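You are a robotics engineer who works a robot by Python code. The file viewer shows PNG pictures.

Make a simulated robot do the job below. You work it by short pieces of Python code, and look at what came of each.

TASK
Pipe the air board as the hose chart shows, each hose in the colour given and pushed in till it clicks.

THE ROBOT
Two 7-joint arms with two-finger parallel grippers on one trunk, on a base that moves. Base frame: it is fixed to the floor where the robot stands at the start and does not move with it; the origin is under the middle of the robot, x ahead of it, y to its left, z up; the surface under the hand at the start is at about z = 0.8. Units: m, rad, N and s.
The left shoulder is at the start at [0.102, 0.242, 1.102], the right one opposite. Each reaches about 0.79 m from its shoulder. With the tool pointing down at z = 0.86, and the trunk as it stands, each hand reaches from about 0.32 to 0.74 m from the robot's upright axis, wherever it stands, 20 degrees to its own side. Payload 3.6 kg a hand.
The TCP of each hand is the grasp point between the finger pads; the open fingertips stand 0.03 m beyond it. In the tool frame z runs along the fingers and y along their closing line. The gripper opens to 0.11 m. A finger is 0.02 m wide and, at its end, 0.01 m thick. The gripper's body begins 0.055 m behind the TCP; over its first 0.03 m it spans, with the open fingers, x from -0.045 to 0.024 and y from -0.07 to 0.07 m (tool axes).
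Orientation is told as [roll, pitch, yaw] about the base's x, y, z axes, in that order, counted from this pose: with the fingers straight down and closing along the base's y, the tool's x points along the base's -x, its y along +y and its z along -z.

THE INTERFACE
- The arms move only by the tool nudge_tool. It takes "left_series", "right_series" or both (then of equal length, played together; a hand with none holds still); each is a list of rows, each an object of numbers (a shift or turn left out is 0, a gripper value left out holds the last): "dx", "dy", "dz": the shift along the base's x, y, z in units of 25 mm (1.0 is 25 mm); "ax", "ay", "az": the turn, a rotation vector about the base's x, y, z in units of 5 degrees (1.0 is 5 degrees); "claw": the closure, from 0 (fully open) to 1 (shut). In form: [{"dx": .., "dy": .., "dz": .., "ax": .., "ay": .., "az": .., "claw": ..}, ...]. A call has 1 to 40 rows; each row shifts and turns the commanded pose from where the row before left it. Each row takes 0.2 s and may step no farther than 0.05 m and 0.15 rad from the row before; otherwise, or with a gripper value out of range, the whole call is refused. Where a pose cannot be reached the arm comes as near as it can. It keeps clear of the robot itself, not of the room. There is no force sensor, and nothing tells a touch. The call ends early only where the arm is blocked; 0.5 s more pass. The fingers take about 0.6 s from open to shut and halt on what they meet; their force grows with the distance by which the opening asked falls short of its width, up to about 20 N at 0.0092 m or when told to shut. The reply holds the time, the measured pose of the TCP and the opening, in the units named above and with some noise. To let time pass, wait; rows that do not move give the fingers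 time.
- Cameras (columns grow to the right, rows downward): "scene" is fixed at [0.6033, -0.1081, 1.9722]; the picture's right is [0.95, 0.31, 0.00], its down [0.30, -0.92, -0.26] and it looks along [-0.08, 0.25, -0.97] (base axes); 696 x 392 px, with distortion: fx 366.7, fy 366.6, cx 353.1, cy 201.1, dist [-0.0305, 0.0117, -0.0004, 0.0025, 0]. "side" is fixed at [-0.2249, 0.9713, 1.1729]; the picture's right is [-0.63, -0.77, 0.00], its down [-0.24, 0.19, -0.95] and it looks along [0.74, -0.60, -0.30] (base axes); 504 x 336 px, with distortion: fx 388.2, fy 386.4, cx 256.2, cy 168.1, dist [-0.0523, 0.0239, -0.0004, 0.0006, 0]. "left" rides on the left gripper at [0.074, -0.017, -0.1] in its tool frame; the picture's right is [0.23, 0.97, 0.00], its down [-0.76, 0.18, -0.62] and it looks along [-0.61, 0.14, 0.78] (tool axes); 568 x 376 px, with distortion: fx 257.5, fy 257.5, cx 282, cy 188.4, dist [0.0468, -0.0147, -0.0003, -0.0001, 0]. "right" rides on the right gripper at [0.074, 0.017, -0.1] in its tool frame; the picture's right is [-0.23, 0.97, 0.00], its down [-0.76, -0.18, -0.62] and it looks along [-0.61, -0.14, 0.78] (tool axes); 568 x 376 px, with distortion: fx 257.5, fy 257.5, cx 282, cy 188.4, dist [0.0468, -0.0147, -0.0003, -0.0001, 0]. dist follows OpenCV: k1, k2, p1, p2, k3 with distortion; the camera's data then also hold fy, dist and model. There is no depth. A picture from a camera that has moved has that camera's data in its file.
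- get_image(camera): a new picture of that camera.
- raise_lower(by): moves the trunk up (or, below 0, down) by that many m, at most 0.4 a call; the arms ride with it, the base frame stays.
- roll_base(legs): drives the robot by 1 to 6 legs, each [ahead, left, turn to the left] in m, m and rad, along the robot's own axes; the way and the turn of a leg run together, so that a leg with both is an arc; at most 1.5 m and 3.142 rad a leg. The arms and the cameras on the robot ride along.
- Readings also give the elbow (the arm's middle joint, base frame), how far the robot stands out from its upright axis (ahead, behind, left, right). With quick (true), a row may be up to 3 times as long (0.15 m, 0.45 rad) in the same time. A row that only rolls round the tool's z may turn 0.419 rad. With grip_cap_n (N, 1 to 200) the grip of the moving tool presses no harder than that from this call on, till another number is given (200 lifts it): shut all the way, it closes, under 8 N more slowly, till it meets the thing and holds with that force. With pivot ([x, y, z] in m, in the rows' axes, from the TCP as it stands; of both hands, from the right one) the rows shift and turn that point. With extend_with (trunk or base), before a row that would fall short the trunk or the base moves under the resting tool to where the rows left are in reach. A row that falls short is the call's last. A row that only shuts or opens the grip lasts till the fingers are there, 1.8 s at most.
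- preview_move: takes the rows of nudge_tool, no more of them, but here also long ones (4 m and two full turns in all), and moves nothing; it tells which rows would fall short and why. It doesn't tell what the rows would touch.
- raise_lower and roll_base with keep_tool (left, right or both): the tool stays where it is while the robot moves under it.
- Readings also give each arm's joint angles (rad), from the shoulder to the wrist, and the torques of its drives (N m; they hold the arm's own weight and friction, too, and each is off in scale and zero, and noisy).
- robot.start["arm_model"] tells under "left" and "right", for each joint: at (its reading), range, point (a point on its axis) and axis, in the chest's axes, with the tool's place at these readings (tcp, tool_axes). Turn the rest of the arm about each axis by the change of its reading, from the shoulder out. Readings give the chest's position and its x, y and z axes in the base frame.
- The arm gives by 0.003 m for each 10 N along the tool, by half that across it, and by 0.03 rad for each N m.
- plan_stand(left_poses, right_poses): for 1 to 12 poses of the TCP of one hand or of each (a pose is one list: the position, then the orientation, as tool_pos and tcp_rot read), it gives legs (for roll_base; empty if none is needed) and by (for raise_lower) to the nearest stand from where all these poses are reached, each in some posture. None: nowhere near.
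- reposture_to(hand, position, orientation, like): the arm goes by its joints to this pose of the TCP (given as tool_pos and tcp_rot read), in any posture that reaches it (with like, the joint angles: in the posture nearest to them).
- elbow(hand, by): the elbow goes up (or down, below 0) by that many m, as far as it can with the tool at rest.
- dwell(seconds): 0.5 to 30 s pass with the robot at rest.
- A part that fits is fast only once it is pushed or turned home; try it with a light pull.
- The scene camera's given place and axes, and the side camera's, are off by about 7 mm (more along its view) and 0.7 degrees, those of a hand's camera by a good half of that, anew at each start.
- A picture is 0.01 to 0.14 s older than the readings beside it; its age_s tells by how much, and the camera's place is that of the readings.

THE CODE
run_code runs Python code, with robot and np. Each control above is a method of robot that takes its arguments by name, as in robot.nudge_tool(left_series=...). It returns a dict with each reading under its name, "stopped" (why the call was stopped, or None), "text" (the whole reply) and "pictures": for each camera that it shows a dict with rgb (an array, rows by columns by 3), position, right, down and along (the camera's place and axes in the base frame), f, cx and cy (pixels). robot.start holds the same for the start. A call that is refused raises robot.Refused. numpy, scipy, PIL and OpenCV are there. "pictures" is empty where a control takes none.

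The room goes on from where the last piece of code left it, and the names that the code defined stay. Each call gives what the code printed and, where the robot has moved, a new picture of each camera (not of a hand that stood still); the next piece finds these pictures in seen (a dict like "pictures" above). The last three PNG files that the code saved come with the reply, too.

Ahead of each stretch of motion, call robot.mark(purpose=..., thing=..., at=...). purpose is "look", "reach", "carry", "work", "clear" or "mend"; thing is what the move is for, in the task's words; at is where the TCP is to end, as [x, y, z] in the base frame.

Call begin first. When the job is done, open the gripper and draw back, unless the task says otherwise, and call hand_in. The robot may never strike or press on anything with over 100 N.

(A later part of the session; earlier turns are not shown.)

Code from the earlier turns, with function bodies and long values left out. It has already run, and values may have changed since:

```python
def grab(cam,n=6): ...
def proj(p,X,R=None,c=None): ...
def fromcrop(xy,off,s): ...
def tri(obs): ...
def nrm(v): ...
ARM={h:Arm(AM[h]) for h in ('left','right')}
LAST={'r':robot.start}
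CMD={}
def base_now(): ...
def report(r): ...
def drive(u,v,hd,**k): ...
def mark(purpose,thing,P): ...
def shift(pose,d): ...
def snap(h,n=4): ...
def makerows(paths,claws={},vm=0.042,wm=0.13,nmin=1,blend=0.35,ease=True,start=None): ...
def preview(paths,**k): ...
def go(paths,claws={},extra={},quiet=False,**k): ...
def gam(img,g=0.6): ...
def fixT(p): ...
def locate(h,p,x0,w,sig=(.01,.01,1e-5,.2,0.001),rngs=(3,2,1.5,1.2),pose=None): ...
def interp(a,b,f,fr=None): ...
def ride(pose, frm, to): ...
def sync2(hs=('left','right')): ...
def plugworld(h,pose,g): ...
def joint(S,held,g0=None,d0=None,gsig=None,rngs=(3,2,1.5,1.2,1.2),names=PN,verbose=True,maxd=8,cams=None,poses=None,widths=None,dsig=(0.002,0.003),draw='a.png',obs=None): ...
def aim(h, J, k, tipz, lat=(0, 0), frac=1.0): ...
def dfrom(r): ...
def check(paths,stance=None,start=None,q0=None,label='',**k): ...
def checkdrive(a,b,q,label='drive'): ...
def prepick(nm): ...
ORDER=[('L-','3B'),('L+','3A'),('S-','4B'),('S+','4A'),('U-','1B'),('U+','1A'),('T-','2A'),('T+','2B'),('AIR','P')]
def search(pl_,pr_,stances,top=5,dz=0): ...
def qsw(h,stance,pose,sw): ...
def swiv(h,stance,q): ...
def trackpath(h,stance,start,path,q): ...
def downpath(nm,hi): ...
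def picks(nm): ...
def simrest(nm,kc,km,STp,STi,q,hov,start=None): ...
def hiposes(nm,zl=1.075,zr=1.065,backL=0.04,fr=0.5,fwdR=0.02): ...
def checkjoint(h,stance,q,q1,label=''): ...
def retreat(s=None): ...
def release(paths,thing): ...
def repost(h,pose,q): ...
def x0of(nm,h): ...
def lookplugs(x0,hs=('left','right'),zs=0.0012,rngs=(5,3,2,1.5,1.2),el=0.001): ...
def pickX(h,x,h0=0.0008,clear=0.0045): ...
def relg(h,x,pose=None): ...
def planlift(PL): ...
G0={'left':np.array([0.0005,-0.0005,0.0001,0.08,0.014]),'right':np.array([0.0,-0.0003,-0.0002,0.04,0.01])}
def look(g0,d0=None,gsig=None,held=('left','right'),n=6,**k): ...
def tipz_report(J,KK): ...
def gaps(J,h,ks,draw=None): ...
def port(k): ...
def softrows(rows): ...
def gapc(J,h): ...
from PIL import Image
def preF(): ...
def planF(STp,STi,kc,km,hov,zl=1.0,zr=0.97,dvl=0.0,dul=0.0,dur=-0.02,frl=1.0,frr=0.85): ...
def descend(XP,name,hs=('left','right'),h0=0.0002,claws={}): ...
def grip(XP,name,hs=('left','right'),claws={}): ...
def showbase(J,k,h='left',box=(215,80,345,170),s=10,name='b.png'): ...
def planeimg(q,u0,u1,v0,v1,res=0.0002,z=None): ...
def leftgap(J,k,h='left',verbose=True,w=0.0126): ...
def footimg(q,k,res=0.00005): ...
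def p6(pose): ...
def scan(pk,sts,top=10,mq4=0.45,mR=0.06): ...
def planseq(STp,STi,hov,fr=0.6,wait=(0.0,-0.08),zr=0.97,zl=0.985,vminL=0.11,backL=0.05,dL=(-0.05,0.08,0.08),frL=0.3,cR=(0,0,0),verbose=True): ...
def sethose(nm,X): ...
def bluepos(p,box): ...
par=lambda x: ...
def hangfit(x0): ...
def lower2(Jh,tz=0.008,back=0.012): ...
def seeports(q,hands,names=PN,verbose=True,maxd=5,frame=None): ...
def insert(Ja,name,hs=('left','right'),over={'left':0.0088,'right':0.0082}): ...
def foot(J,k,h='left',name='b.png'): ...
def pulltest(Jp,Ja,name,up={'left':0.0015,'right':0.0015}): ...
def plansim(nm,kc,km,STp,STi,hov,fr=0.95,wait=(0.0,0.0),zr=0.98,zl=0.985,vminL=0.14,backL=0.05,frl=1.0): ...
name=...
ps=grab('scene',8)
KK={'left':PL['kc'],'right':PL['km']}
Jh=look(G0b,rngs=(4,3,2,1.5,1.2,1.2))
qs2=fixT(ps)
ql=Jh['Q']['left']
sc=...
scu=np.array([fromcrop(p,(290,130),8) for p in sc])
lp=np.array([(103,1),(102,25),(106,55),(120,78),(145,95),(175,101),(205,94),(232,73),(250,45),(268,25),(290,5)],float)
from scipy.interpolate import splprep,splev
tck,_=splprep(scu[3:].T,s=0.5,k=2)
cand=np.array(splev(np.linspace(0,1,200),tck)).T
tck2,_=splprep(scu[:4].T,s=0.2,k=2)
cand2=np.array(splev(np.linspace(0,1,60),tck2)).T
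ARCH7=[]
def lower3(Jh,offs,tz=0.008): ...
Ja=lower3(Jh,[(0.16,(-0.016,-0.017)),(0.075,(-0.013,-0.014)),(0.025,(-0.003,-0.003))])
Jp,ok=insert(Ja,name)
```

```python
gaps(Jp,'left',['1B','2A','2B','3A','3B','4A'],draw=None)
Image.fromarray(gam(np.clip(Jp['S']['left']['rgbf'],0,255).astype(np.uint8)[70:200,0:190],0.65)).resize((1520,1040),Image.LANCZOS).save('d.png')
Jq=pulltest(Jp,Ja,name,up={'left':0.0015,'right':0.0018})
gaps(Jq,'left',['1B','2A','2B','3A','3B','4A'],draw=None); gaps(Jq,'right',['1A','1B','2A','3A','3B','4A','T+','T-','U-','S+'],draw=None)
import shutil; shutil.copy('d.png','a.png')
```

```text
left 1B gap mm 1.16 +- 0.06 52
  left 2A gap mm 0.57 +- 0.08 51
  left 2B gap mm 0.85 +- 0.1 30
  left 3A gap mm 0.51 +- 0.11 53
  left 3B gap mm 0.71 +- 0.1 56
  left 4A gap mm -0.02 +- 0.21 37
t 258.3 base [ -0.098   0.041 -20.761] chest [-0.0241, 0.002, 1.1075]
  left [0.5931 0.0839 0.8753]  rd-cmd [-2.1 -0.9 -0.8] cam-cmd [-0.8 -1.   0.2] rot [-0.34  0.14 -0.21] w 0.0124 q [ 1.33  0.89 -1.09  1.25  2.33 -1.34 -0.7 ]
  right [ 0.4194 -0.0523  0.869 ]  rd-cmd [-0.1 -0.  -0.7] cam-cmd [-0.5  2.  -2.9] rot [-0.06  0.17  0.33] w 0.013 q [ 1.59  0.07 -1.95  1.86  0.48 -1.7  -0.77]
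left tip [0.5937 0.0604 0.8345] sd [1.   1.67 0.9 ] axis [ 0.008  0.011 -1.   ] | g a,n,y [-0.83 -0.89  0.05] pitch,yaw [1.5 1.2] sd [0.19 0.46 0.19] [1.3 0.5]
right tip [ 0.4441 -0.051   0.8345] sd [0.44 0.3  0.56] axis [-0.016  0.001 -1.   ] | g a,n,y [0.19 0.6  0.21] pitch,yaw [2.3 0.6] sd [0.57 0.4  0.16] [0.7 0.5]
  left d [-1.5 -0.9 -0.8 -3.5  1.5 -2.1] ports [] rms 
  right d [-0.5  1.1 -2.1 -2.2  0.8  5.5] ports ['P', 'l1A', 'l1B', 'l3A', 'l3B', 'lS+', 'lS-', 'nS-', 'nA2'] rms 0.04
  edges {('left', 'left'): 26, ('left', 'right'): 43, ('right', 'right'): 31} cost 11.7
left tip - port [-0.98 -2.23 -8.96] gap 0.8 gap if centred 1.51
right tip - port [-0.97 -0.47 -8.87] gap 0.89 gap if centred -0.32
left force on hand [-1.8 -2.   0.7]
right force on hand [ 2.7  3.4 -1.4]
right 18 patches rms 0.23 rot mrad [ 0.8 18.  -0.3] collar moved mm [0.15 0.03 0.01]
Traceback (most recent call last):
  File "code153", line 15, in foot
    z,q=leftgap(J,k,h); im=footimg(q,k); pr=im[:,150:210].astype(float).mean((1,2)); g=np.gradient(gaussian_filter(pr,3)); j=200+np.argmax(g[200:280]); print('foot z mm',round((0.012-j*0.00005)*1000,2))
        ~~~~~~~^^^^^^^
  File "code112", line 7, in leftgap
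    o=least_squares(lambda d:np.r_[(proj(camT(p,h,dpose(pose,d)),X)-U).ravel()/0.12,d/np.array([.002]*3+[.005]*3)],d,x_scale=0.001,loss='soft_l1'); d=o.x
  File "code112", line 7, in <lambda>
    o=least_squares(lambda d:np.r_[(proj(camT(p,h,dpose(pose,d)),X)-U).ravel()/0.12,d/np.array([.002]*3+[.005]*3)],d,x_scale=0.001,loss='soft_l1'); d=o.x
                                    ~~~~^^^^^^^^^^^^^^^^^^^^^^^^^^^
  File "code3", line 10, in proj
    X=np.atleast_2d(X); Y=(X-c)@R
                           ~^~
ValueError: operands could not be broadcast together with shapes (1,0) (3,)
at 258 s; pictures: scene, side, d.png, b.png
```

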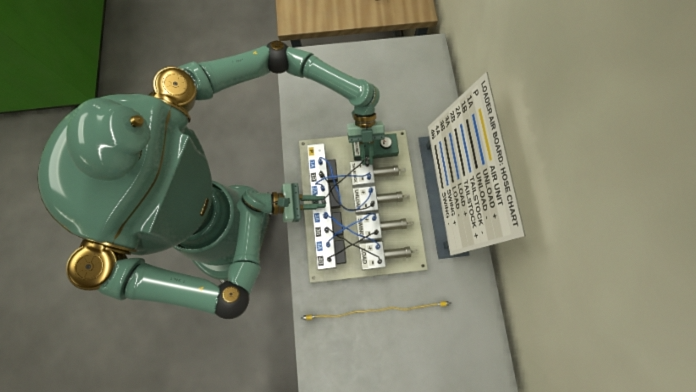

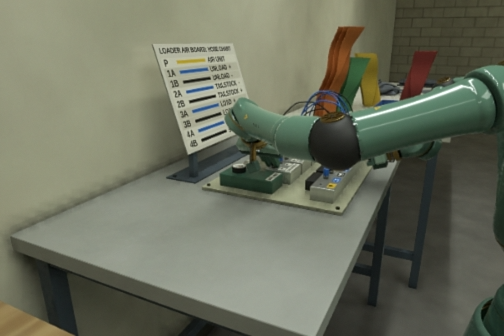

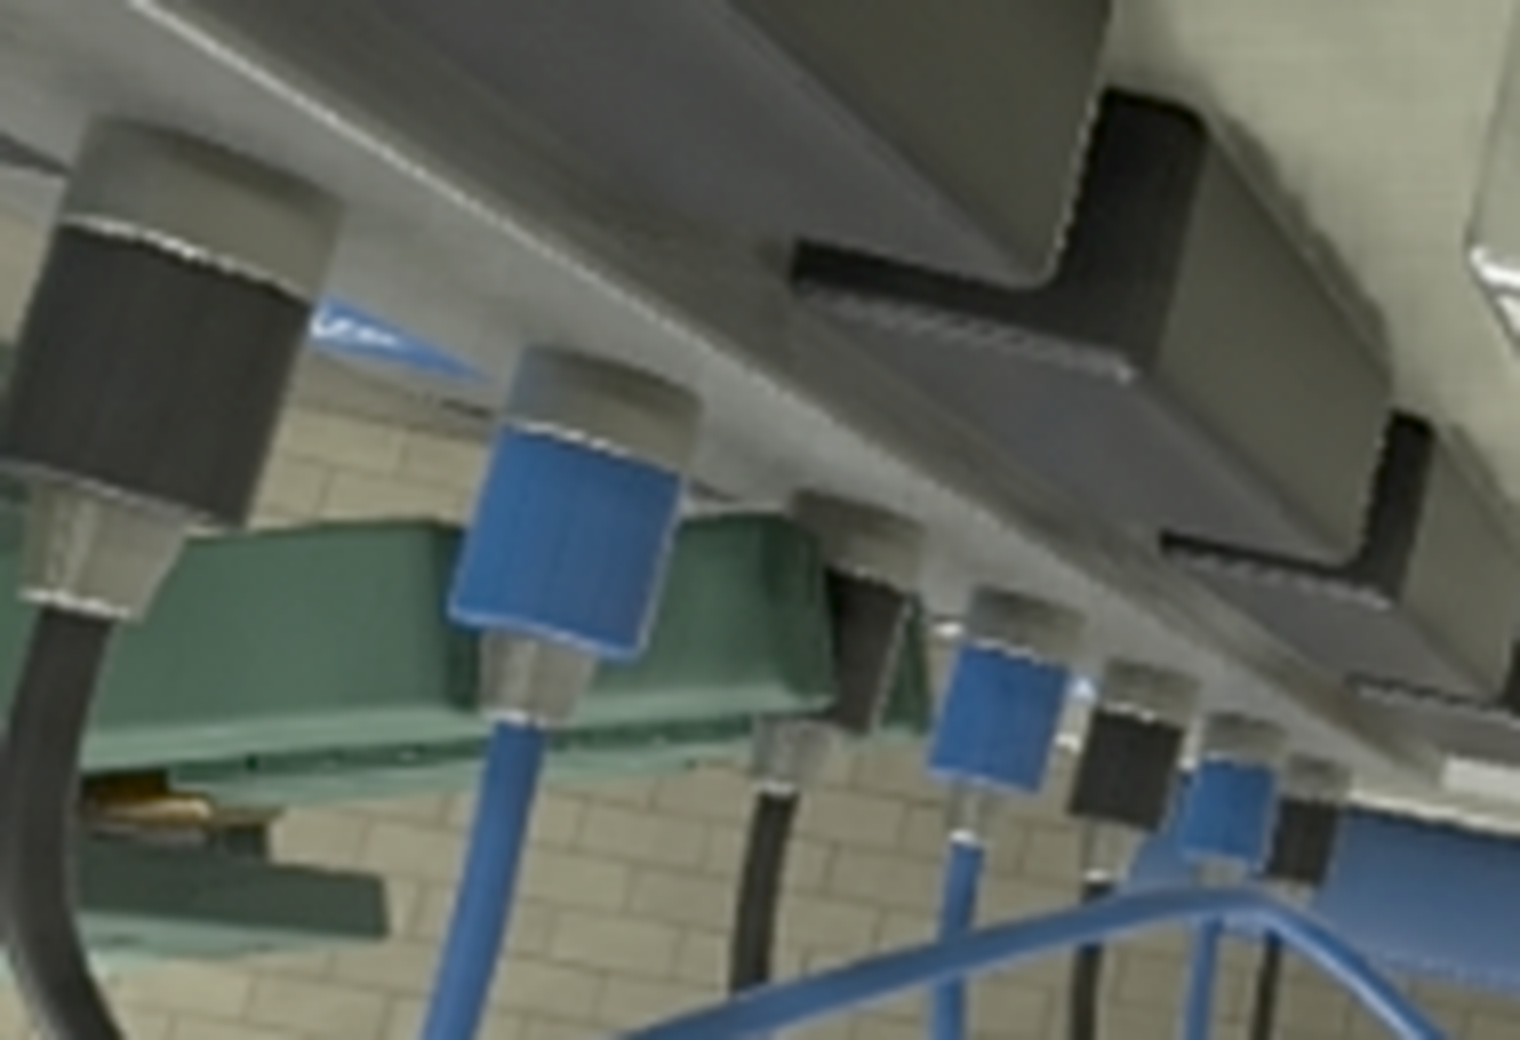

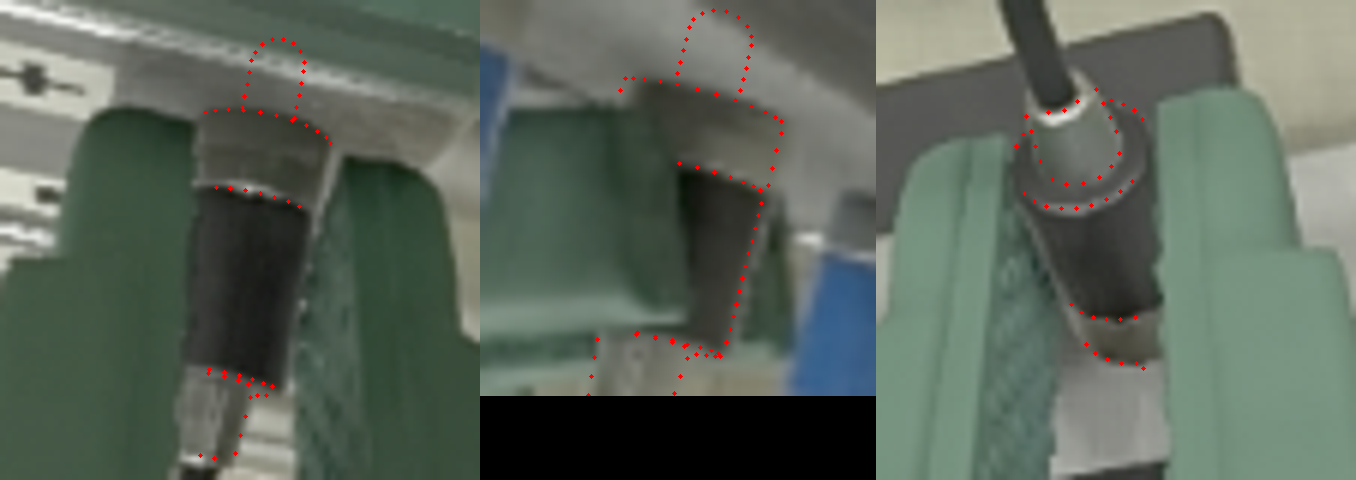

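```python
S={c:snap(c,8) for c in ARM}
d0={'left':np.array([-0.0005,0.002,-0.001,-0.003,0.001,0]),'right':np.array([-0.0005,0.001,-0.002,-0.002,0.001,0.005])}
Jq=joint(S,['left','right'],g0=Jp['g'],d0=d0,gsig={h:np.array([0.002,0.0005,0.0004,0.03,0.01]) for h in ARM},draw='b.png',dsig=(0.002,0.004)); Jq['S']=S; tipz_report(Jq,KK)
foot(Jq,'T+',name='c.png')
gaps(Jq,'left',['1B','2A','2B','3A','3B','4A'],draw=None); gaps(Jq,'right',['1A','1B','2A','3A','3B','4A','T+','T-','U-','S+'],draw='a.png')
```

```text
left tip [0.5948 0.0638 0.8341] sd [0.38 0.87 0.31] axis [ 0.005  0.006 -1.   ] | g a,n,y [-0.85 -0.93  0.05] pitch,yaw [1.2 1.2] sd [0.18 0.46 0.2 ] [1.3 0.5]
right tip [ 0.4444 -0.0509  0.8343] sd [0.37 0.3  0.24] axis [-0.014  0.001 -1.   ] | g a,n,y [0.48 0.42 0.15] pitch,yaw [2.2 0.6] sd [0.25 0.19 0.14] [0.7 0.5]
  left d [-0.3  2.7 -1.2 -3.4  4.2  1.1] ports ['AIR', 'nT+', 'nT-'] rms 0.06
  right d [-0.5  1.1 -2.2 -2.3  0.7  5.4] ports ['P', 'l1A', 'l1B', 'l3A', 'l3B', 'lS+', 'lS-', 'nS-', 'nA2'] rms 0.04
  edges {('left', 'left'): 19, ('left', 'right'): 37, ('right', 'right'): 26} cost 9.4
left tip - port [ 0.14  1.2  -9.28] gap 0.48 gap if centred 0.12
right tip - port [-0.72 -0.39 -9.17] gap 0.6 gap if centred -0.3
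['nT+', 'nT-', 'AIR'] rms 0.03 d [-0.1  0.   0.  -0.4 -1.6 -0.5] | plug [-0.03  0.03  0.26 15.09  2.93] sd 0.15 (np.float64(4.721411263954814), 15)
foot z mm -0.25
  left 1B gap mm 1.12 +- 0.06 54
  left 2A gap mm 0.45 +- 0.08 52
  left 2B gap mm 0.53 +- 0.09 29
  left 3A gap mm 0.24 +- 0.11 53
  left 3B gap mm 0.43 +- 0.11 56
  left 4A gap mm -0.42 +- 0.16 42
  right 1A gap mm 0.21 +- 0.14 58
  right 1B gap mm -0.15 +- 0.19 56
  right 2A gap mm 0.35 +- 0.21 53
  right 3A gap mm 0.61 +- 0.24 48
  right 3B gap mm 0.36 +- 0.21 56
  right 4A gap mm 0.73 +- 0.19 35
  right T+ gap mm 0.25 +- 0.14 45
  right T- gap mm 0.44 +- 0.12 58
  right U- gap mm 0.43 +- 0.13 57
  right S+ gap mm 0.4 +- 0.14 34
at 258 s; pictures: b.png, c.png
```

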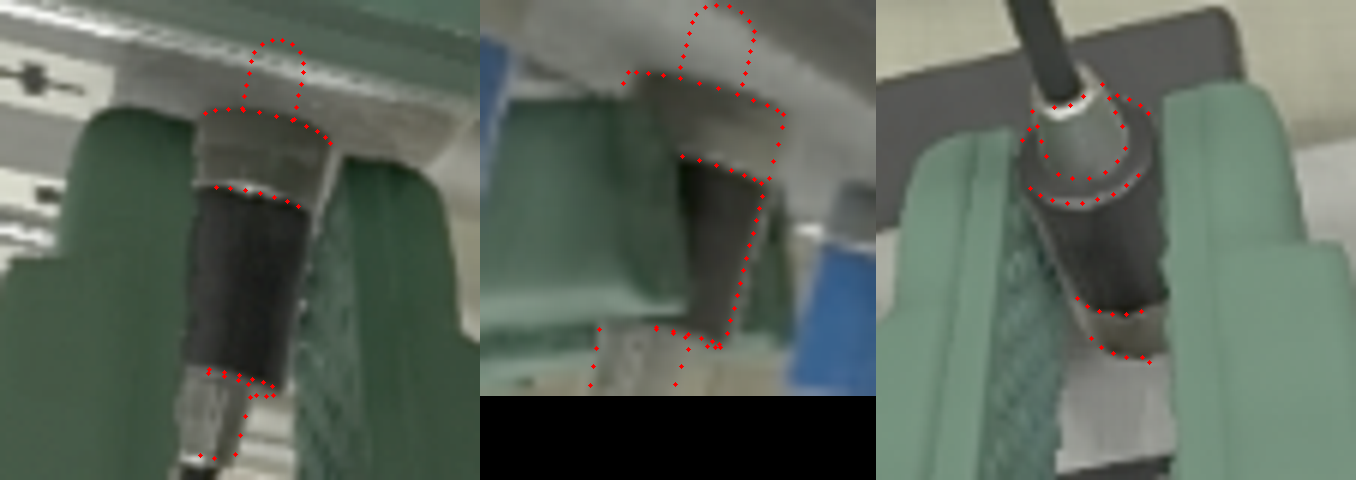

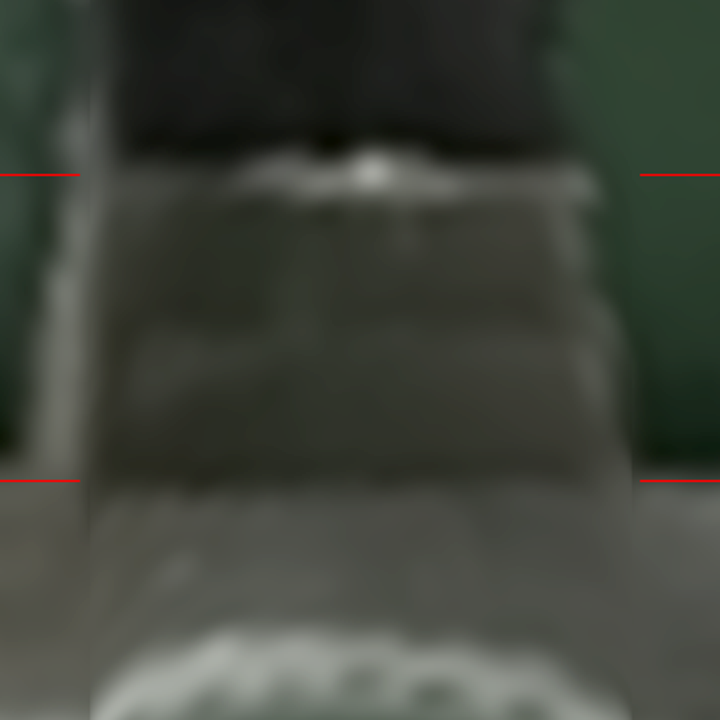

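```python
DONE=ORDER[:8]; SKIP=set()
st=[(u,v,hd) for u in (0.04,0.06,0.08) for v in (-0.25,-0.3,-0.35,-0.4) for hd in (-34,-28,-22,-16,-10)]
res=search(picks('R2')['left'],picks('R2')['right'],st,top=10)
```

```text
0.031 [  0.08  -0.3  -28.  ] L,R,arms [0.031 0.055 0.071] sw [130. -90.] [ 2.01  0.42 -2.36  1.63  1.2  -1.28 -0.7 ] [ 1.52 -0.04 -1.62  1.77  2.32 -2.05 -1.11] elbows [ 0.59 -0.17  1.14] [ 0.34 -0.67  1.02]
0.03 [  0.08  -0.35 -22.  ] L,R,arms [0.03  0.05  0.071] sw [130. -90.] [ 2.01  0.41 -2.35  1.64  1.14 -1.22 -0.75] [ 1.52 -0.07 -1.63  1.77  2.29 -1.99 -1.01] elbows [ 0.58 -0.18  1.14] [ 0.38 -0.68  1.01]
0.03 [  0.08  -0.25 -34.  ] L,R,arms [0.03  0.057 0.071] sw [130. -90.] [ 2.01  0.44 -2.37  1.61  1.25 -1.32 -0.66] [ 1.53 -0.02 -1.62  1.73  2.35 -2.12 -1.23] elbows [ 0.6  -0.17  1.14] [ 0.3  -0.65  1.02]
0.029 [  0.06  -0.25 -34.  ] L,R,arms [0.029 0.053 0.071] sw [130. -90.] [ 2.    0.44 -2.37  1.53  1.25 -1.26 -0.73] [ 1.54 -0.05 -1.61  1.64  2.36 -2.14 -1.28] elbows [ 0.58 -0.17  1.14] [ 0.28 -0.64  1.02]
0.029 [  0.08  -0.3  -34.  ] L,R,arms [0.029 0.036 0.071] sw [120. -90.] [ 1.96  0.66 -2.26  1.75  1.15 -1.42 -0.68] [ 1.52 -0.16 -1.63  1.66  2.34 -2.09 -1.18] elbows [ 0.61 -0.16  1.13] [ 0.31 -0.66  1.02]
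0.028 [  0.08  -0.4  -16.  ] L,R,arms [0.028 0.044 0.068] sw [130. -90.] [ 2.01  0.39 -2.34  1.63  1.09 -1.15 -0.83] [ 1.52 -0.11 -1.63  1.74  2.26 -1.93 -0.93] elbows [ 0.56 -0.18  1.14] [ 0.41 -0.68  1.01]
0.028 [  0.06  -0.3  -28.  ] L,R,arms [0.028 0.051 0.071] sw [130. -90.] [ 2.    0.42 -2.36  1.55  1.2  -1.22 -0.77] [ 1.53 -0.06 -1.61  1.68  2.33 -2.07 -1.16] elbows [ 0.57 -0.17  1.14] [ 0.32 -0.66  1.02]
0.026 [  0.08  -0.35 -10.  ] L,R,arms [0.026 0.08  0.059] sw [ 140. -100.] [ 1.99  0.04 -2.38  1.35  1.26 -1.03 -0.92] [ 1.67  0.16 -1.75  1.98  2.23 -1.69 -1.  ] elbows [ 0.53 -0.19  1.14] [ 0.44 -0.68  1.05]
0.026 [  0.08  -0.3  -16.  ] L,R,arms [0.026 0.079 0.064] sw [ 140. -110.] [ 1.99  0.05 -2.39  1.34  1.31 -1.09 -0.87] [ 1.81  0.16 -1.88  1.98  2.27 -1.56 -1.22] elbows [ 0.54 -0.18  1.14] [ 0.41 -0.67  1.1 ]
0.026 [  0.06  -0.35 -22.  ] L,R,arms [0.026 0.048 0.068] sw [130. -90.] [ 2.    0.4  -2.34  1.56  1.15 -1.16 -0.83] [ 1.53 -0.08 -1.62  1.69  2.3  -2.01 -1.07] elbows [ 0.56 -0.18  1.14] [ 0.36 -0.67  1.02]
at 258 s; pictures: none, as the robot has not moved
```

```python
def planR(nm,kc,km,STp,STi,swL,hov,zl=1.09,zr=1.03,fr=0.9,fwdR=0.0,backL=0.04):
    b=base_now(); hi=hiposes(nm,zl=zl,zr=zr,fr=fr,fwdR=fwdR,backL=backL); pre=prepick(nm); pk=picks(nm); dp=downpath(nm,hi); rt=retreat()
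    qhi=trackpath('left',STp,pk['left'],[pre['left'],dp['left'][0],hi['left']],qsw('left',STp,pk['left'],swL)); c={h:ride(hi[h],STp,b) for h in ARM}; print({h:c[h][0].round(3) for h in ARM})
    away={'left':[rt['left'][0],shift(CMD['left'],(0.01,0.06,0.08)),shift(CMD['left'],(0.02,0.10,0.16))],'right':[rt['right'][0],interp(shift(CMD['right'],(-0.065,0,0.05)),c['right'],0,0.12),c['right']]}
    sw=lambda q,s:[round(swiv(h,s,q[h])) for h in ARM]
    q=check(away,label='away'); q=checkjoint('left',b,q,qhi); checkdrive(b,STp,q)
    q=check({h:dp[h]+[pk[h]] for h in ARM},stance=STp,start=hi,q0=q,label='down'); print(sw(q,STp),q['left'].round(2),q['right'].round(2))
    simrest(nm,kc,km,STp,STi,q,hov)
    return dict(nm=nm,kc=kc,km=km,STp=STp,STi=STi,hov=hov,hi=hi,c=c,qhi=qhi,dp=dp,pre=pre,away=away)
for STp,zr in [((0.08,-0.32,-25),1.03),((0.08,-0.32,-25),0.98),((0.08,-0.345,-22),0.98)]:
    print('==',STp,zr); PL=planR('R2','AIR','P',STp,(-0.08,0.22,STp[2]),130,0.22,zr=zr,zl=1.095)
```

```text
== (0.08, -0.32, -25) 1.03
{'left': array([0.527, 0.009, 1.095]), 'right': array([ 0.199, -0.011,  1.03 ])}
away 14 rows; arms,chart,archL,archR,torso,mL,mR [0.129 0.124 0.001 0.007 0.011 0.228 0.118] at [13  0  0  0  6 13 13] end [0.129 0.167 0.113 0.188 0.033 0.228 0.118]
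joint left  [0.046 0.164 0.022 0.188 0.033 0.228 0.118] at [14  1  7  0  0  0  0] tcp [[0.615, 0.185, 1.036], [0.597, 0.106, 1.05], [0.565, 0.035, 1.067], [0.539, 0.005, 1.082], [0.527, 0.009, 1.095]]
drive [0.046 0.162 0.041 0.12  0.033 0.359 0.118]
down 8 rows; arms,chart,archL,archR,torso,mL,mR [0.047 0.084 0.031 0.083 0.036 0.217 0.15 ] at [0 7 7 7 0 7 0] end [0.071 0.084 0.031 0.083 0.077 0.217 0.365]
[130, -90] [ 2.01  0.4  -2.35  1.62  1.18 -1.25 -0.73] [ 1.53 -0.04 -1.63  1.78  2.3  -2.01 -1.07]
lift 19 rows; arms,chart,archL,archR,torso,mL,mR [0.061 0.065 0.042 0.083 0.03  0.095 0.359] at [ 1 18  0  0 13 18  1] end [0.088 0.065 0.103 0.139 0.044 0.095 0.424]
drive [0.088 0.055 0.08  0.04  0.044 0.095 0.424]
ins 7 rows; arms,chart,archL,archR,torso,mL,mR [0.088 0.128 0.056 0.026 0.044 0.121 0.427] at [6 6 5 5 0 0 6] end [0.088 0.128 0.057 0.028 0.075 0.27  0.427]
ins sw [105, -97] [ 1.86  0.84 -1.97  1.38  2.59 -0.78 -0.85] [ 1.48  0.03 -1.86  1.85  0.45 -1.7  -0.91]
== (0.08, -0.32, -25) 0.98
{'left': array([0.527, 0.009, 1.095]), 'right': array([ 0.199, -0.011,  0.98 ])}
away 14 rows; arms,chart,archL,archR,torso,mL,mR [0.134 0.124 0.001 0.007 0.014 0.228 0.273] at [13  0  0  0  6 13 13] end [0.134 0.167 0.113 0.161 0.041 0.228 0.273]
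joint left  [0.059 0.164 0.022 0.161 0.041 0.228 0.273] at [14  1  7  0  0  0  0] tcp [[0.615, 0.185, 1.036], [0.597, 0.106, 1.05], [0.565, 0.035, 1.067], [0.539, 0.005, 1.082], [0.527, 0.009, 1.095]]
drive [0.059 0.162 0.041 0.084 0.041 0.359 0.273]
down 8 rows; arms,chart,archL,archR,torso,mL,mR [0.054 0.084 0.031 0.083 0.043 0.217 0.289] at [2 7 7 7 0 7 0] end [0.071 0.084 0.031 0.083 0.077 0.217 0.365]
[130, -90] [ 2.01  0.4  -2.35  1.62  1.18 -1.25 -0.73] [ 1.53 -0.04 -1.63  1.78  2.3  -2.01 -1.07]
lift 19 rows; arms,chart,archL,archR,torso,mL,mR [0.061 0.065 0.042 0.083 0.03  0.095 0.359] at [ 1 18  0  0 13 18  1] end [0.088 0.065 0.103 0.139 0.044 0.095 0.424]
drive [0.088 0.055 0.08  0.04  0.044 0.095 0.424]
ins 7 rows; arms,chart,archL,archR,torso,mL,mR [0.088 0.128 0.056 0.026 0.044 0.121 0.427] at [6 6 5 5 0 0 6] end [0.088 0.128 0.057 0.028 0.075 0.27  0.427]
ins sw [105, -97] [ 1.86  0.84 -1.97  1.38  2.59 -0.78 -0.85] [ 1.48  0.03 -1.86  1.85  0.45 -1.7  -0.92]
== (0.08, -0.345, -22) 0.98
{'left': array([0.524, 0.001, 1.095]), 'right': array([ 0.196, -0.001,  0.98 ])}
away 14 rows; arms,chart,archL,archR,torso,mL,mR [0.126 0.124 0.001 0.007 0.012 0.228 0.282] at [13  0  0  0  6 13 13] end [0.126 0.167 0.113 0.165 0.036 0.228 0.282]
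joint left  [0.058 0.164 0.023 0.165 0.036 0.228 0.282] at [14  1  7  0  0  0  0] tcp [[0.615, 0.185, 1.036], [0.598, 0.105, 1.051], [0.565, 0.031, 1.069], [0.537, -0.001, 1.084], [0.524, 0.001, 1.095]]
drive [0.058 0.163 0.041 0.085 0.036 0.357 0.282]
down 8 rows; arms,chart,archL,archR,torso,mL,mR [0.053 0.084 0.03  0.083 0.039 0.221 0.298] at [2 7 7 7 0 7 0] end [0.071 0.084 0.03  0.083 0.073 0.221 0.349]
[130, -89] [ 2.01  0.39 -2.34  1.63  1.15 -1.22 -0.75] [ 1.5  -0.05 -1.62  1.78  2.29 -2.02 -1.  ]
lift 19 rows; arms,chart,archL,archR,torso,mL,mR [0.061 0.083 0.04  0.083 0.027 0.063 0.344] at [ 1 18  0  0 13 18  1] end [0.088 0.083 0.103 0.16  0.043 0.063 0.465]
drive [0.088 0.061 0.079 0.039 0.043 0.063 0.465]
ins 7 rows; arms,chart,archL,archR,torso,mL,mR [0.088 0.128 0.056 0.026 0.044 0.088 0.45 ] at [6 6 5 5 0 0 1] end [0.088 0.128 0.057 0.028 0.074 0.246 0.484]
ins sw [106, -97] [ 1.84  0.74 -1.95  1.31  2.62 -0.81 -0.86] [ 1.48  0.08 -1.86  1.9   0.46 -1.75 -0.88]
at 258 s; pictures: none, as the robot has not moved
```

```python
def planR(nm,kc,km,STp,STi,swL,hov,zl=1.09,zr=1.03,fr=0.9,fwdR=0.0,backL=0.04):
    b=base_now(); hi=hiposes(nm,zl=zl,zr=zr,fr=fr,fwdR=fwdR,backL=backL); pre=prepick(nm); pk=picks(nm); dp=downpath(nm,hi); rt=retreat()
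    qhi=trackpath('left',STp,pk['left'],[pre['left'],dp['left'][0],hi['left']],qsw('left',STp,pk['left'],swL)); c={h:ride(hi[h],STp,b) for h in ARM}; print({h:c[h][0].round(3) for h in ARM})
    e=interp(shift(CMD['left'],(0.01,0.07,0.205)),c['left'],0,0.45)
    away={'left':[rt['left'][0],interp(shift(CMD['left'],(0.005,0.06,0.08)),c['left'],0,0.06),e],'right':[rt['right'][0],interp(shift(CMD['right'],(-0.062,0,0.05)),c['right'],0,0.14),c['right']]}
    sw=lambda q,s:[round(swiv(h,s,q[h])) for h in ARM]
    q=check(away,label='away'); print(sw(q,b),q['left'].round(2),qhi.round(2)); q=checkjoint('left',b,q,qhi); checkdrive(b,STp,q)
    q=check({h:dp[h]+[pk[h]] for h in ARM},stance=STp,start=hi,q0=q,label='down'); print(sw(q,STp),q['left'].round(2),q['right'].round(2))
    simrest(nm,kc,km,STp,STi,q,hov)
    return dict(nm=nm,kc=kc,km=km,STp=STp,STi=STi,hov=hov,hi=hi,c=c,qhi=qhi,dp=dp,pre=pre,away=away)
PL=planR('R2','AIR','P',(0.08,-0.31,-26),(-0.08,0.225,-24),130,0.215,zr=0.985,zl=1.115,fwdR=0.01,fr=0.92)
preview(PL['away'])
```

```text
{'left': array([0.528, 0.01 , 1.115]), 'right': array([ 0.211, -0.015,  0.985])}
away 14 rows; arms,chart,archL,archR,torso,mL,mR [0.14  0.124 0.001 0.007 0.025 0.445 0.225] at [13  0  0  0  5  2 13] end [0.14  0.211 0.112 0.149 0.054 0.571 0.225]
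[65, -104] [ 1.89  0.88 -1.17  1.3   2.29 -2.13 -0.71] [ 2.63  0.48 -2.17  1.82  1.91 -1.58 -0.99]
joint left  [0.052 0.211 0.061 0.149 0.054 0.333 0.225] at [14  0 13  0  0 14  0] tcp [[0.605, 0.155, 1.081], [0.589, 0.094, 1.099], [0.562, 0.036, 1.113], [0.539, 0.008, 1.116], [0.528, 0.01, 1.115]]
drive [0.052 0.166 0.061 0.076 0.054 0.333 0.225]
down 8 rows; arms,chart,archL,archR,torso,mL,mR [0.047 0.084 0.032 0.083 0.056 0.218 0.244] at [1 7 7 7 0 7 0] end [0.071 0.084 0.032 0.083 0.08  0.218 0.373]
[130, -93] [ 2.01  0.4  -2.35  1.62  1.19 -1.26 -0.72] [ 1.56 -0.03 -1.66  1.78  2.31 -1.97 -1.12]
lift 18 rows; arms,chart,archL,archR,torso,mL,mR [0.062 0.079 0.042 0.083 0.031 0.102 0.369] at [ 1 17  0  0 12 17  0] end [0.088 0.079 0.099 0.145 0.045 0.102 0.467]
drive [0.088 0.06  0.075 0.034 0.045 0.102 0.467]
ins 7 rows; arms,chart,archL,archR,torso,mL,mR [0.088 0.128 0.056 0.026 0.046 0.127 0.453] at [6 6 5 5 0 0 6] end [0.088 0.128 0.057 0.028 0.076 0.277 0.453]
ins sw [105, -99] [ 1.84  0.79 -1.95  1.35  2.59 -0.79 -0.84] [ 1.51  0.05 -1.89  1.88  0.46 -1.71 -0.87]
14 rows every row is in reach
at 258 s; pictures: scene, side
```

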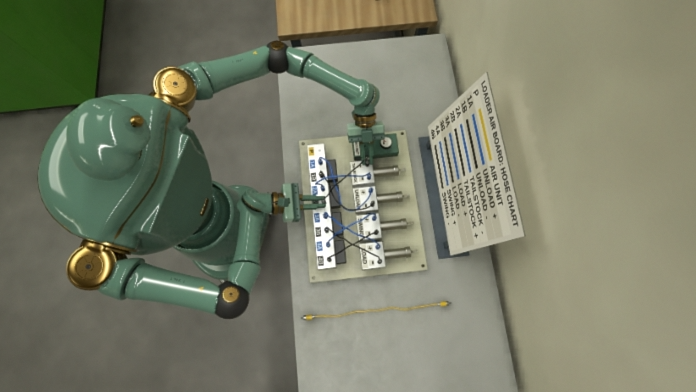

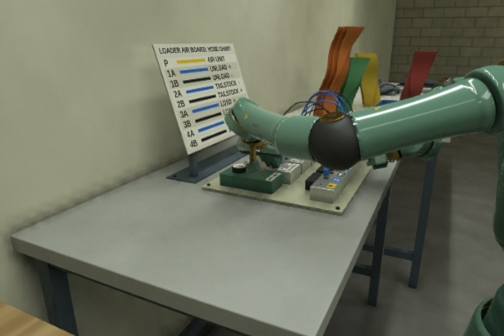

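```python
r=release(PL['away'],name)
if not r['stopped'] and 'short' not in r['text']:
    name='yellow hose for P to AIR UNIT'
    mark('reach',name,PL['pre']['left'][0]); r=repost('left',PL['c']['left'],PL['qhi']); print(r['stopped'])
    q={h:np.array(r[h+'_joint angles']) for h in ARM}; checkdrive(base_now(),PL['STp'],q)
    if not r['stopped'] and np.abs(q['left']-PL['qhi']).max()<0.25:
        mark('reach',name,PL['pre']['right'][0]); r=drive(*PL['STp']); print(r['stopped']); sync2()
        PL['dp']=downpath('R2',dict(CMD)); pk=picks('R2')
        check({h:PL['dp'][h]+[pk[h]] for h in ARM}); preview({h:PL['dp'][h]+[pk[h]] for h in ARM})
```

```text
t 262.6 base [ -0.098   0.041 -20.761] chest [-0.0222, 0.0018, 1.1064]
  left [0.6039 0.1529 1.0825]  rd-cmd [-1.3 -1.9  1.4] cam-cmd [-2.1 -1.4  1.6] rot [0.   0.23 0.13] w 0.0325 q [ 1.9   0.89 -1.18  1.31  2.3  -2.13 -0.7 ]
  right [ 0.2107 -0.014   0.9836]  rd-cmd [-0.3  0.8 -1.4] cam-cmd [-0.6  1.6 -2.7] rot [0.29 0.18 0.24] w 0.0328 q [ 1.96 -0.02 -1.48  1.86  2.63 -2.01 -1.03]
t 264.6 base [ -0.098   0.041 -20.761] chest [-0.0235, 0.0005, 1.1075]
  left [0.5284 0.0078 1.1152]  rd-cmd [ 0.3 -1.9  0.2] cam-cmd [-0.8 -0.1 -0.1] rot [-0.   -0.12  0.04] w 0.0325 q [ 2.61  0.49 -2.14  1.82  1.91 -1.61 -0.97]
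  right [ 0.2101 -0.0159  0.9853]  rd-cmd [-0.9 -1.2  0.3] cam-cmd [ 0.3  0.8 -1.2] rot [0.32 0.08 0.24] w 0.0328 q [ 1.94 -0.02 -1.47  1.86  2.63 -2.02 -1.02]
None
drive [0.052 0.167 0.06  0.075 0.054 0.358 0.232]
t 269.1 base [  0.079  -0.311 -26.204] chest [0.2842, -0.2511, 1.1074]
  left [ 0.6985 -0.4027  1.1158]  rd-cmd [ 0.3 -1.3  0.5] cam-cmd [0. 0. 0.] rot [0. 0. 0.] w 0.0325 q [ 2.61  0.49 -2.14  1.82  1.91 -1.61 -0.97]
  right [ 0.3796 -0.3939  0.9844]  rd-cmd [0.1 0.6 0.9] cam-cmd [0. 0. 0.] rot [0. 0. 0.] w 0.0328 q [ 1.94 -0.02 -1.47  1.86  2.63 -2.02 -1.02]
None
 8 rows; arms,chart,archL,archR,torso,mL,mR [0.047 0.084 0.029 0.083 0.054 0.248 0.25 ] at [2 7 7 7 0 7 0] end [0.071 0.084 0.029 0.083 0.08  0.248 0.363]
8 rows every row is in reach
at 269 s; pictures: scene, right, left, side
```

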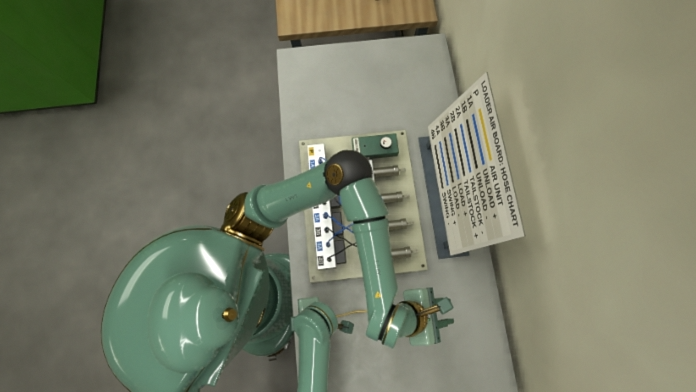

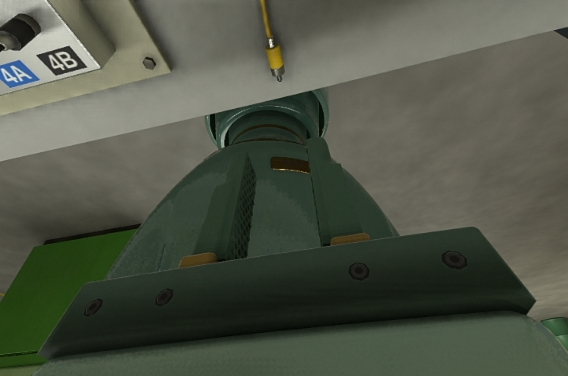

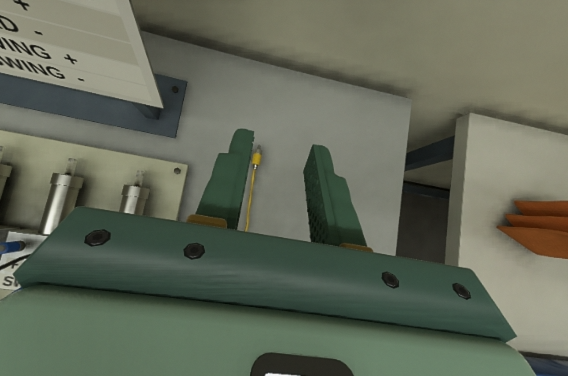

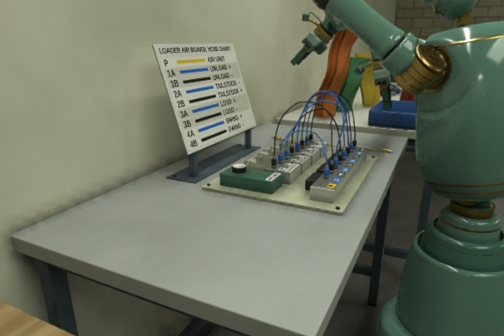

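```python
pd_=grab('side',8); Image.fromarray(np.clip(pd_['rgbf'],0,255).astype(np.uint8)[80:220,210:400]).resize((1520,1120),Image.LANCZOS).save('c.png')
r=go({h:PL['dp'][h] for h in ARM})
XP=lookplugs({h:x0of('R2',h) for h in ARM},rngs=(7,5,3,2,1.5,1.2))
q={h:np.array(r[h+'_joint angles']) for h in ARM}; check({h:[pickX(h,XP[h],0.0002)] for h in ARM})
```

```text
t 271.6 base [  0.079  -0.311 -26.204] chest [0.2824, -0.2517, 1.1074]
  left [ 0.7388 -0.3977  0.8889]  rd-cmd [-2.4  0.3 -0.2] cam-cmd [-1.4  1.9  0.1] rot [-0.11  0.03 -0.13] w 0.0325 q [ 2.06  0.52 -2.17  1.77  1.3  -1.48 -0.75]
  right [ 0.3732 -0.3927  0.8941]  rd-cmd [0.  0.8 1.7] cam-cmd [0.7 1.6 0.6] rot [ 0.12  0.16 -0.09] w 0.0328 q [ 1.72 -0.04 -1.6   1.81  2.49 -1.99 -1.09]
left plug [ 0.7945 -0.3967  0.8074] [-0.2  0. ] sd [0.28 0.14 0.91 7.69 1.  ] (np.float64(7.391505345674182), 92)
right plug [ 0.3482 -0.3936  0.805 ] [179.6  -0. ] sd [0.63 0.14 0.74 7.19 1.  ] (np.float64(7.244504042536836), 83)
 3 rows; arms,chart,archL,archR,torso,mL,mR [0.058 0.082 0.017 0.084 0.073 0.368 0.362] at [0 2 2 1 0 2 0] end [0.073 0.082 0.017 0.084 0.08  0.368 0.366]
at 272 s; pictures: scene, right, left, side, c.png, a.png
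```

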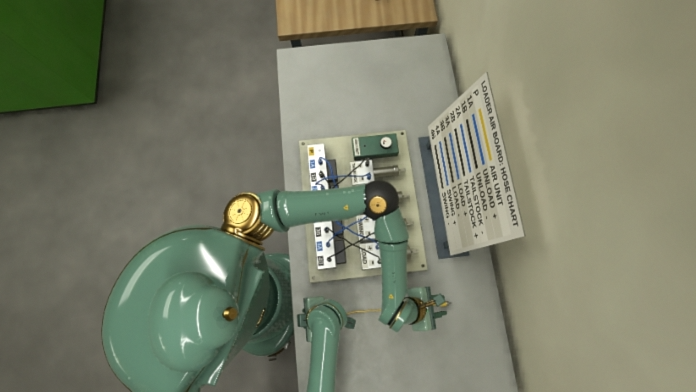

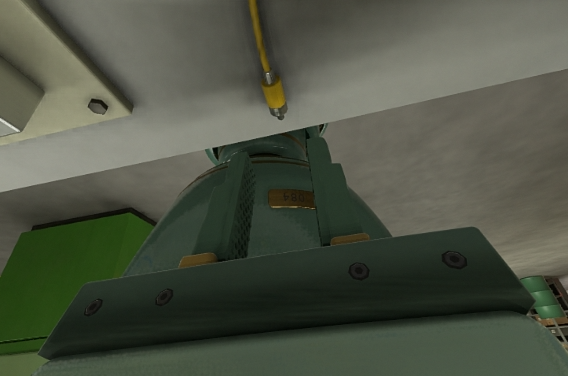

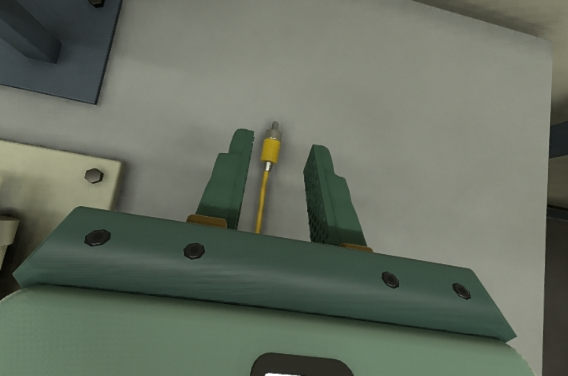

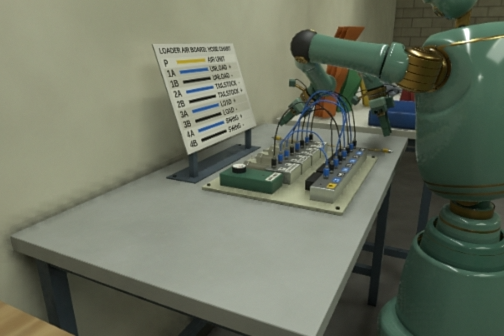

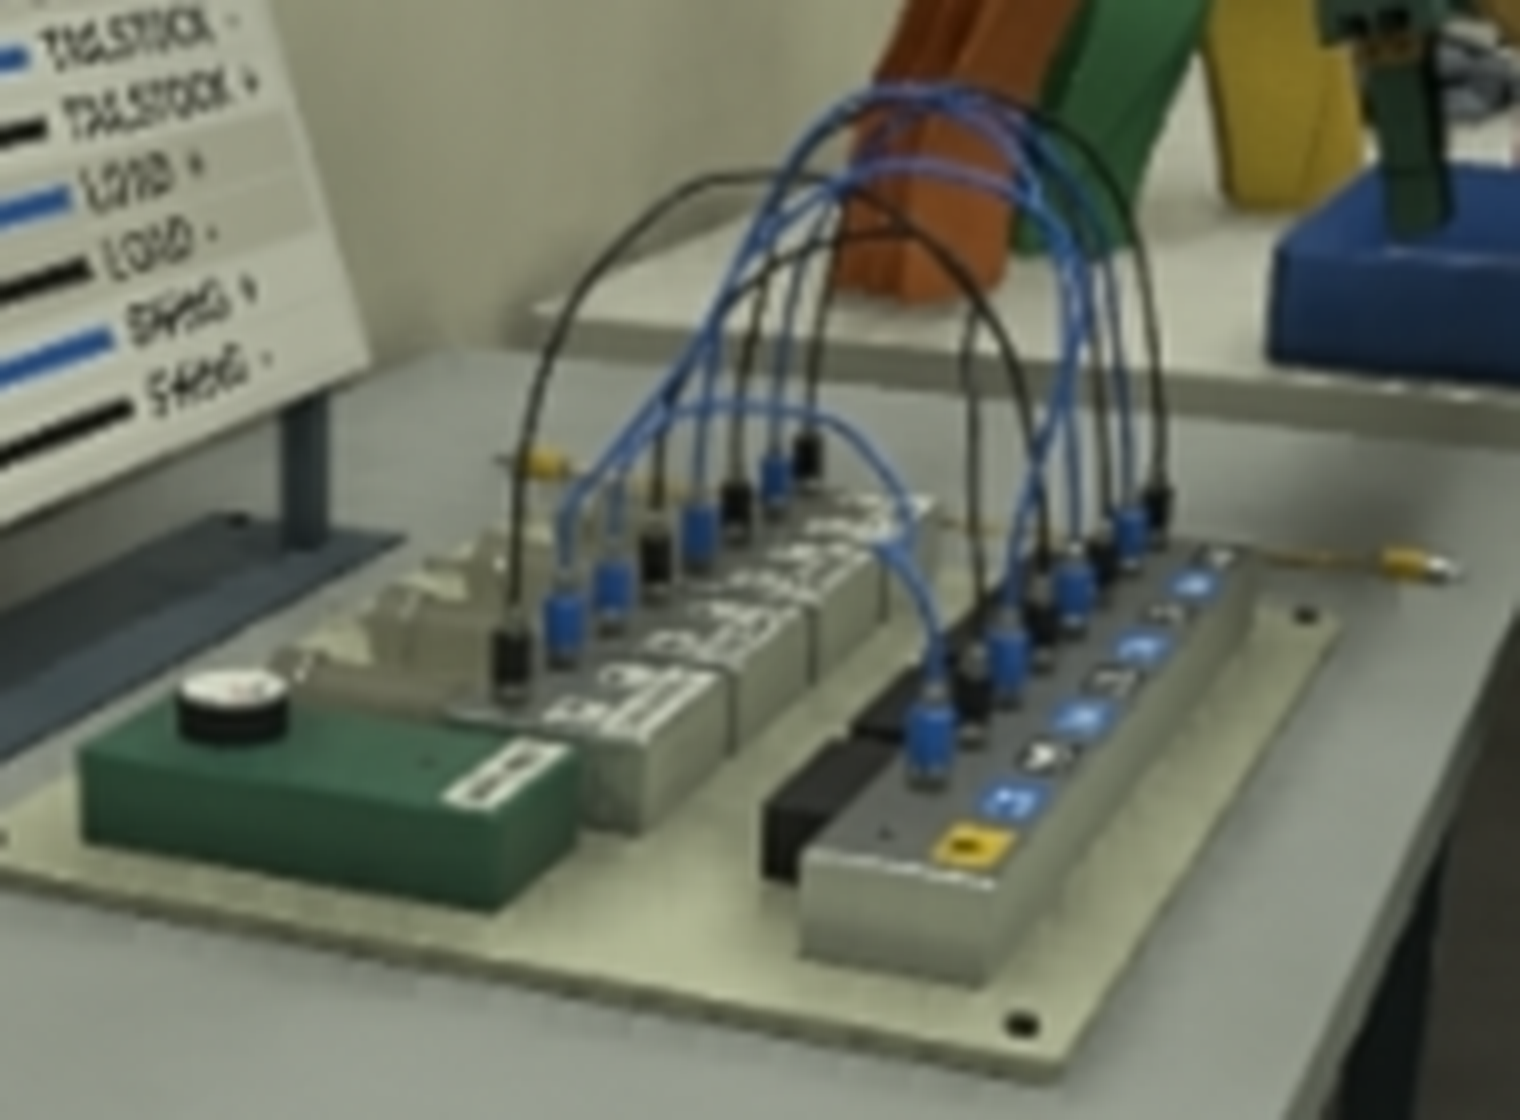

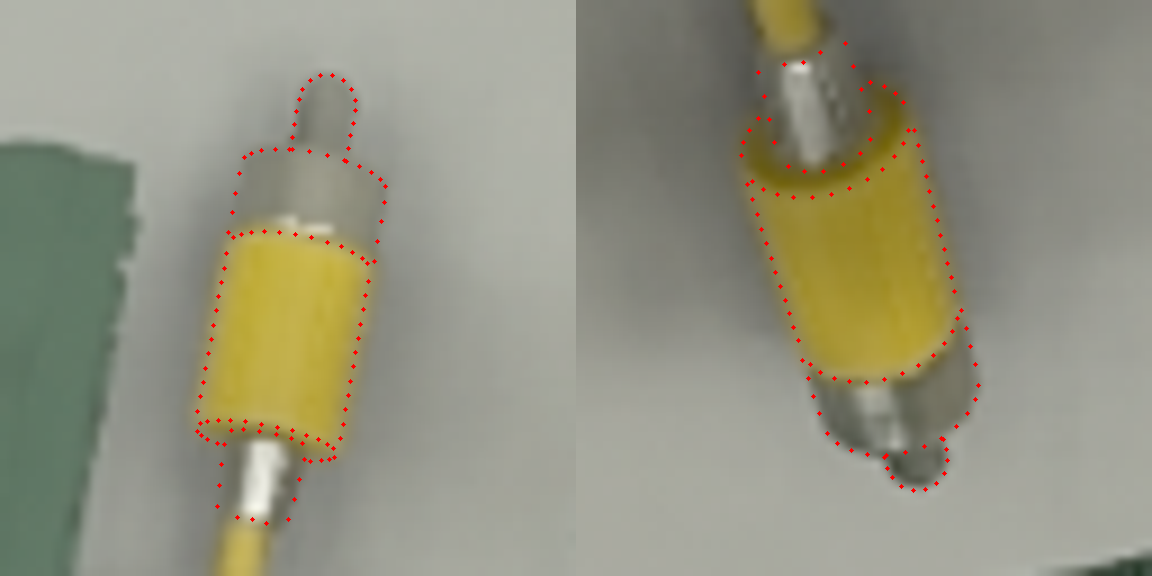

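```python
XP['left'][2]-=0.0007; XP['right'][2]-=0.0002
XP2,ok=grip(XP,name)
if ok:
    XC={}
    for h in ARM:
        XC[h],im=locate(h,snap(h,4),XP2[h],LAST['r'][h+'_grip_width'],sig=(.002,.002,.002,.03,.02),rngs=(3,2,1.5,1.2)); gg=relg(h,XC[h]); print('  closed a,n,y',(gg[:3]*1000).round(2),np.degrees(gg[3:]).round(1))
    PL['STi']=(-0.08,0.228,-24); PL['hov']=0.22; pa=planlift(PL)
    rows,poses=makerows(pa)
    for j in range(0,len(rows['left']),2):
        pl_,al_=plugworld('left',poses['left'][j],G0['left'])[:2]; pr_,ar_=plugworld('right',poses['right'][j],G0['right'])[:2]
        ch=pl_-pr_; print(j,pl_.round(3),pr_.round(3),'chord',np.linalg.norm(ch).round(3),'angles',np.degrees([np.arccos(al_@nrm(ch)),np.arccos(-ar_@nrm(ch))]).round(0))
```

```text
t 273.1 base [  0.079  -0.311 -26.204] chest [0.2818, -0.2513, 1.1072]
  left [ 0.759  -0.3947  0.8289]  rd-cmd [-2.7  1.9  0.3] cam-cmd [-3.   3.3  1.2] rot [-0.02  0.09  0.12] w 0.0325 q [ 1.87  0.51 -2.13  1.63  1.14 -1.4  -0.8 ]
  right [ 0.3741 -0.3934  0.8313]  rd-cmd [1.7 0.4 1.3] cam-cmd [0.7 0.6 1.5] rot [0.06 0.19 0.32] w 0.0334 q [ 1.57 -0.04 -1.67  1.76  2.31 -1.96 -1.14]
left plug [ 0.7938 -0.3975  0.8101] [-0.4 -0. ] sd [0.18 0.16 0.67 8.14 1.  ] (np.float64(15.112462841501436), 84)
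  in-hand a,n,y [-0.25  4.16  0.76] [-0.   0.1]
right plug [ 0.3491 -0.3937  0.8056] [178.7  -0. ] sd [0.84 0.17 0.57 6.57 1.  ] (np.float64(8.079020266257537), 61)
  in-hand a,n,y [-0.42  1.56  0.28] [-0. -1.]
t 273.9 base [  0.079  -0.311 -26.204] chest [0.2816, -0.2514, 1.1071]
  left [ 0.7594 -0.3948  0.8284]  rd-cmd [-2.3  1.8  0.4] cam-cmd [-2.   2.8  0.1] rot [-0.02  0.03  0.08] w 0.013 q [ 1.87  0.51 -2.13  1.62  1.14 -1.4  -0.8 ]
  right [ 0.3739 -0.3936  0.8313]  rd-cmd [1.6 0.2 2.1] cam-cmd [0.5 0.2 1.9] rot [ 0.12  0.29 -0.17] w 0.0133 q [ 1.57 -0.04 -1.67  1.76  2.31 -1.95 -1.14]
left plug [ 0.7927 -0.3964  0.8116] [-0.7 -0.4] sd [ 0.39  0.25  1.1  10.   17.96] (np.float64(5.269798384909951), 47)
  closed a,n,y [-1.29  6.38 -0.47] [-0.4  0.5]
right plug [ 0.3512 -0.3945  0.8061] [180.1  -0.5] sd [ 0.91  0.34  0.6  12.24 14.53] (np.float64(5.730340424405251), 39)
  closed a,n,y [-2.49  3.02  0.69] [-0.5  0.5]
lift 18 rows; arms,chart,archL,archR,torso,mL,mR [0.064 0.083 0.021 0.083 0.032 0.23  0.362] at [ 1 10  0  0 12 17  0] end [0.088 0.086 0.086 0.153 0.046 0.23  0.478]
drive [0.088 0.063 0.078 0.039 0.046 0.23  0.478]
ins 7 rows; arms,chart,archL,archR,torso,mL,mR [0.088 0.128 0.056 0.026 0.046 0.257 0.459] at [6 6 5 5 0 0 6] end [0.088 0.128 0.057 0.028 0.077 0.437 0.459]
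ins sw [96, -100] [ 1.72  0.81 -1.74  1.35  2.43 -0.87 -0.72] [ 1.52  0.06 -1.89  1.88  0.47 -1.71 -0.87]
18 rows every row is in reach
0 [ 0.792 -0.397  0.826] [ 0.352 -0.394  0.824] chord 0.44 angles [3. 3.]
2 [ 0.784 -0.397  0.881] [ 0.378 -0.397  0.878] chord 0.406 angles [8. 6.]
4 [ 0.779 -0.399  0.916] [ 0.406 -0.401  0.912] chord 0.373 angles [20. 17.]
6 [ 0.774 -0.402  0.95 ] [ 0.434 -0.405  0.946] chord 0.34 angles [32. 28.]
8 [ 0.768 -0.407  0.98 ] [ 0.463 -0.409  0.977] chord 0.305 angles [44. 40.]
10 [ 0.763 -0.412  1.003] [ 0.495 -0.414  1.001] chord 0.268 angles [55. 51.]
12 [ 0.758 -0.419  1.021] [ 0.527 -0.419  1.02 ] chord 0.23 angles [66. 62.]
14 [ 0.753 -0.426  1.038] [ 0.559 -0.424  1.039] chord 0.194 angles [77. 74.]
16 [ 0.75  -0.433  1.057] [ 0.591 -0.429  1.058] chord 0.159 angles [86. 85.]
at 274 s; pictures: scene, right, left, side, a.png
```

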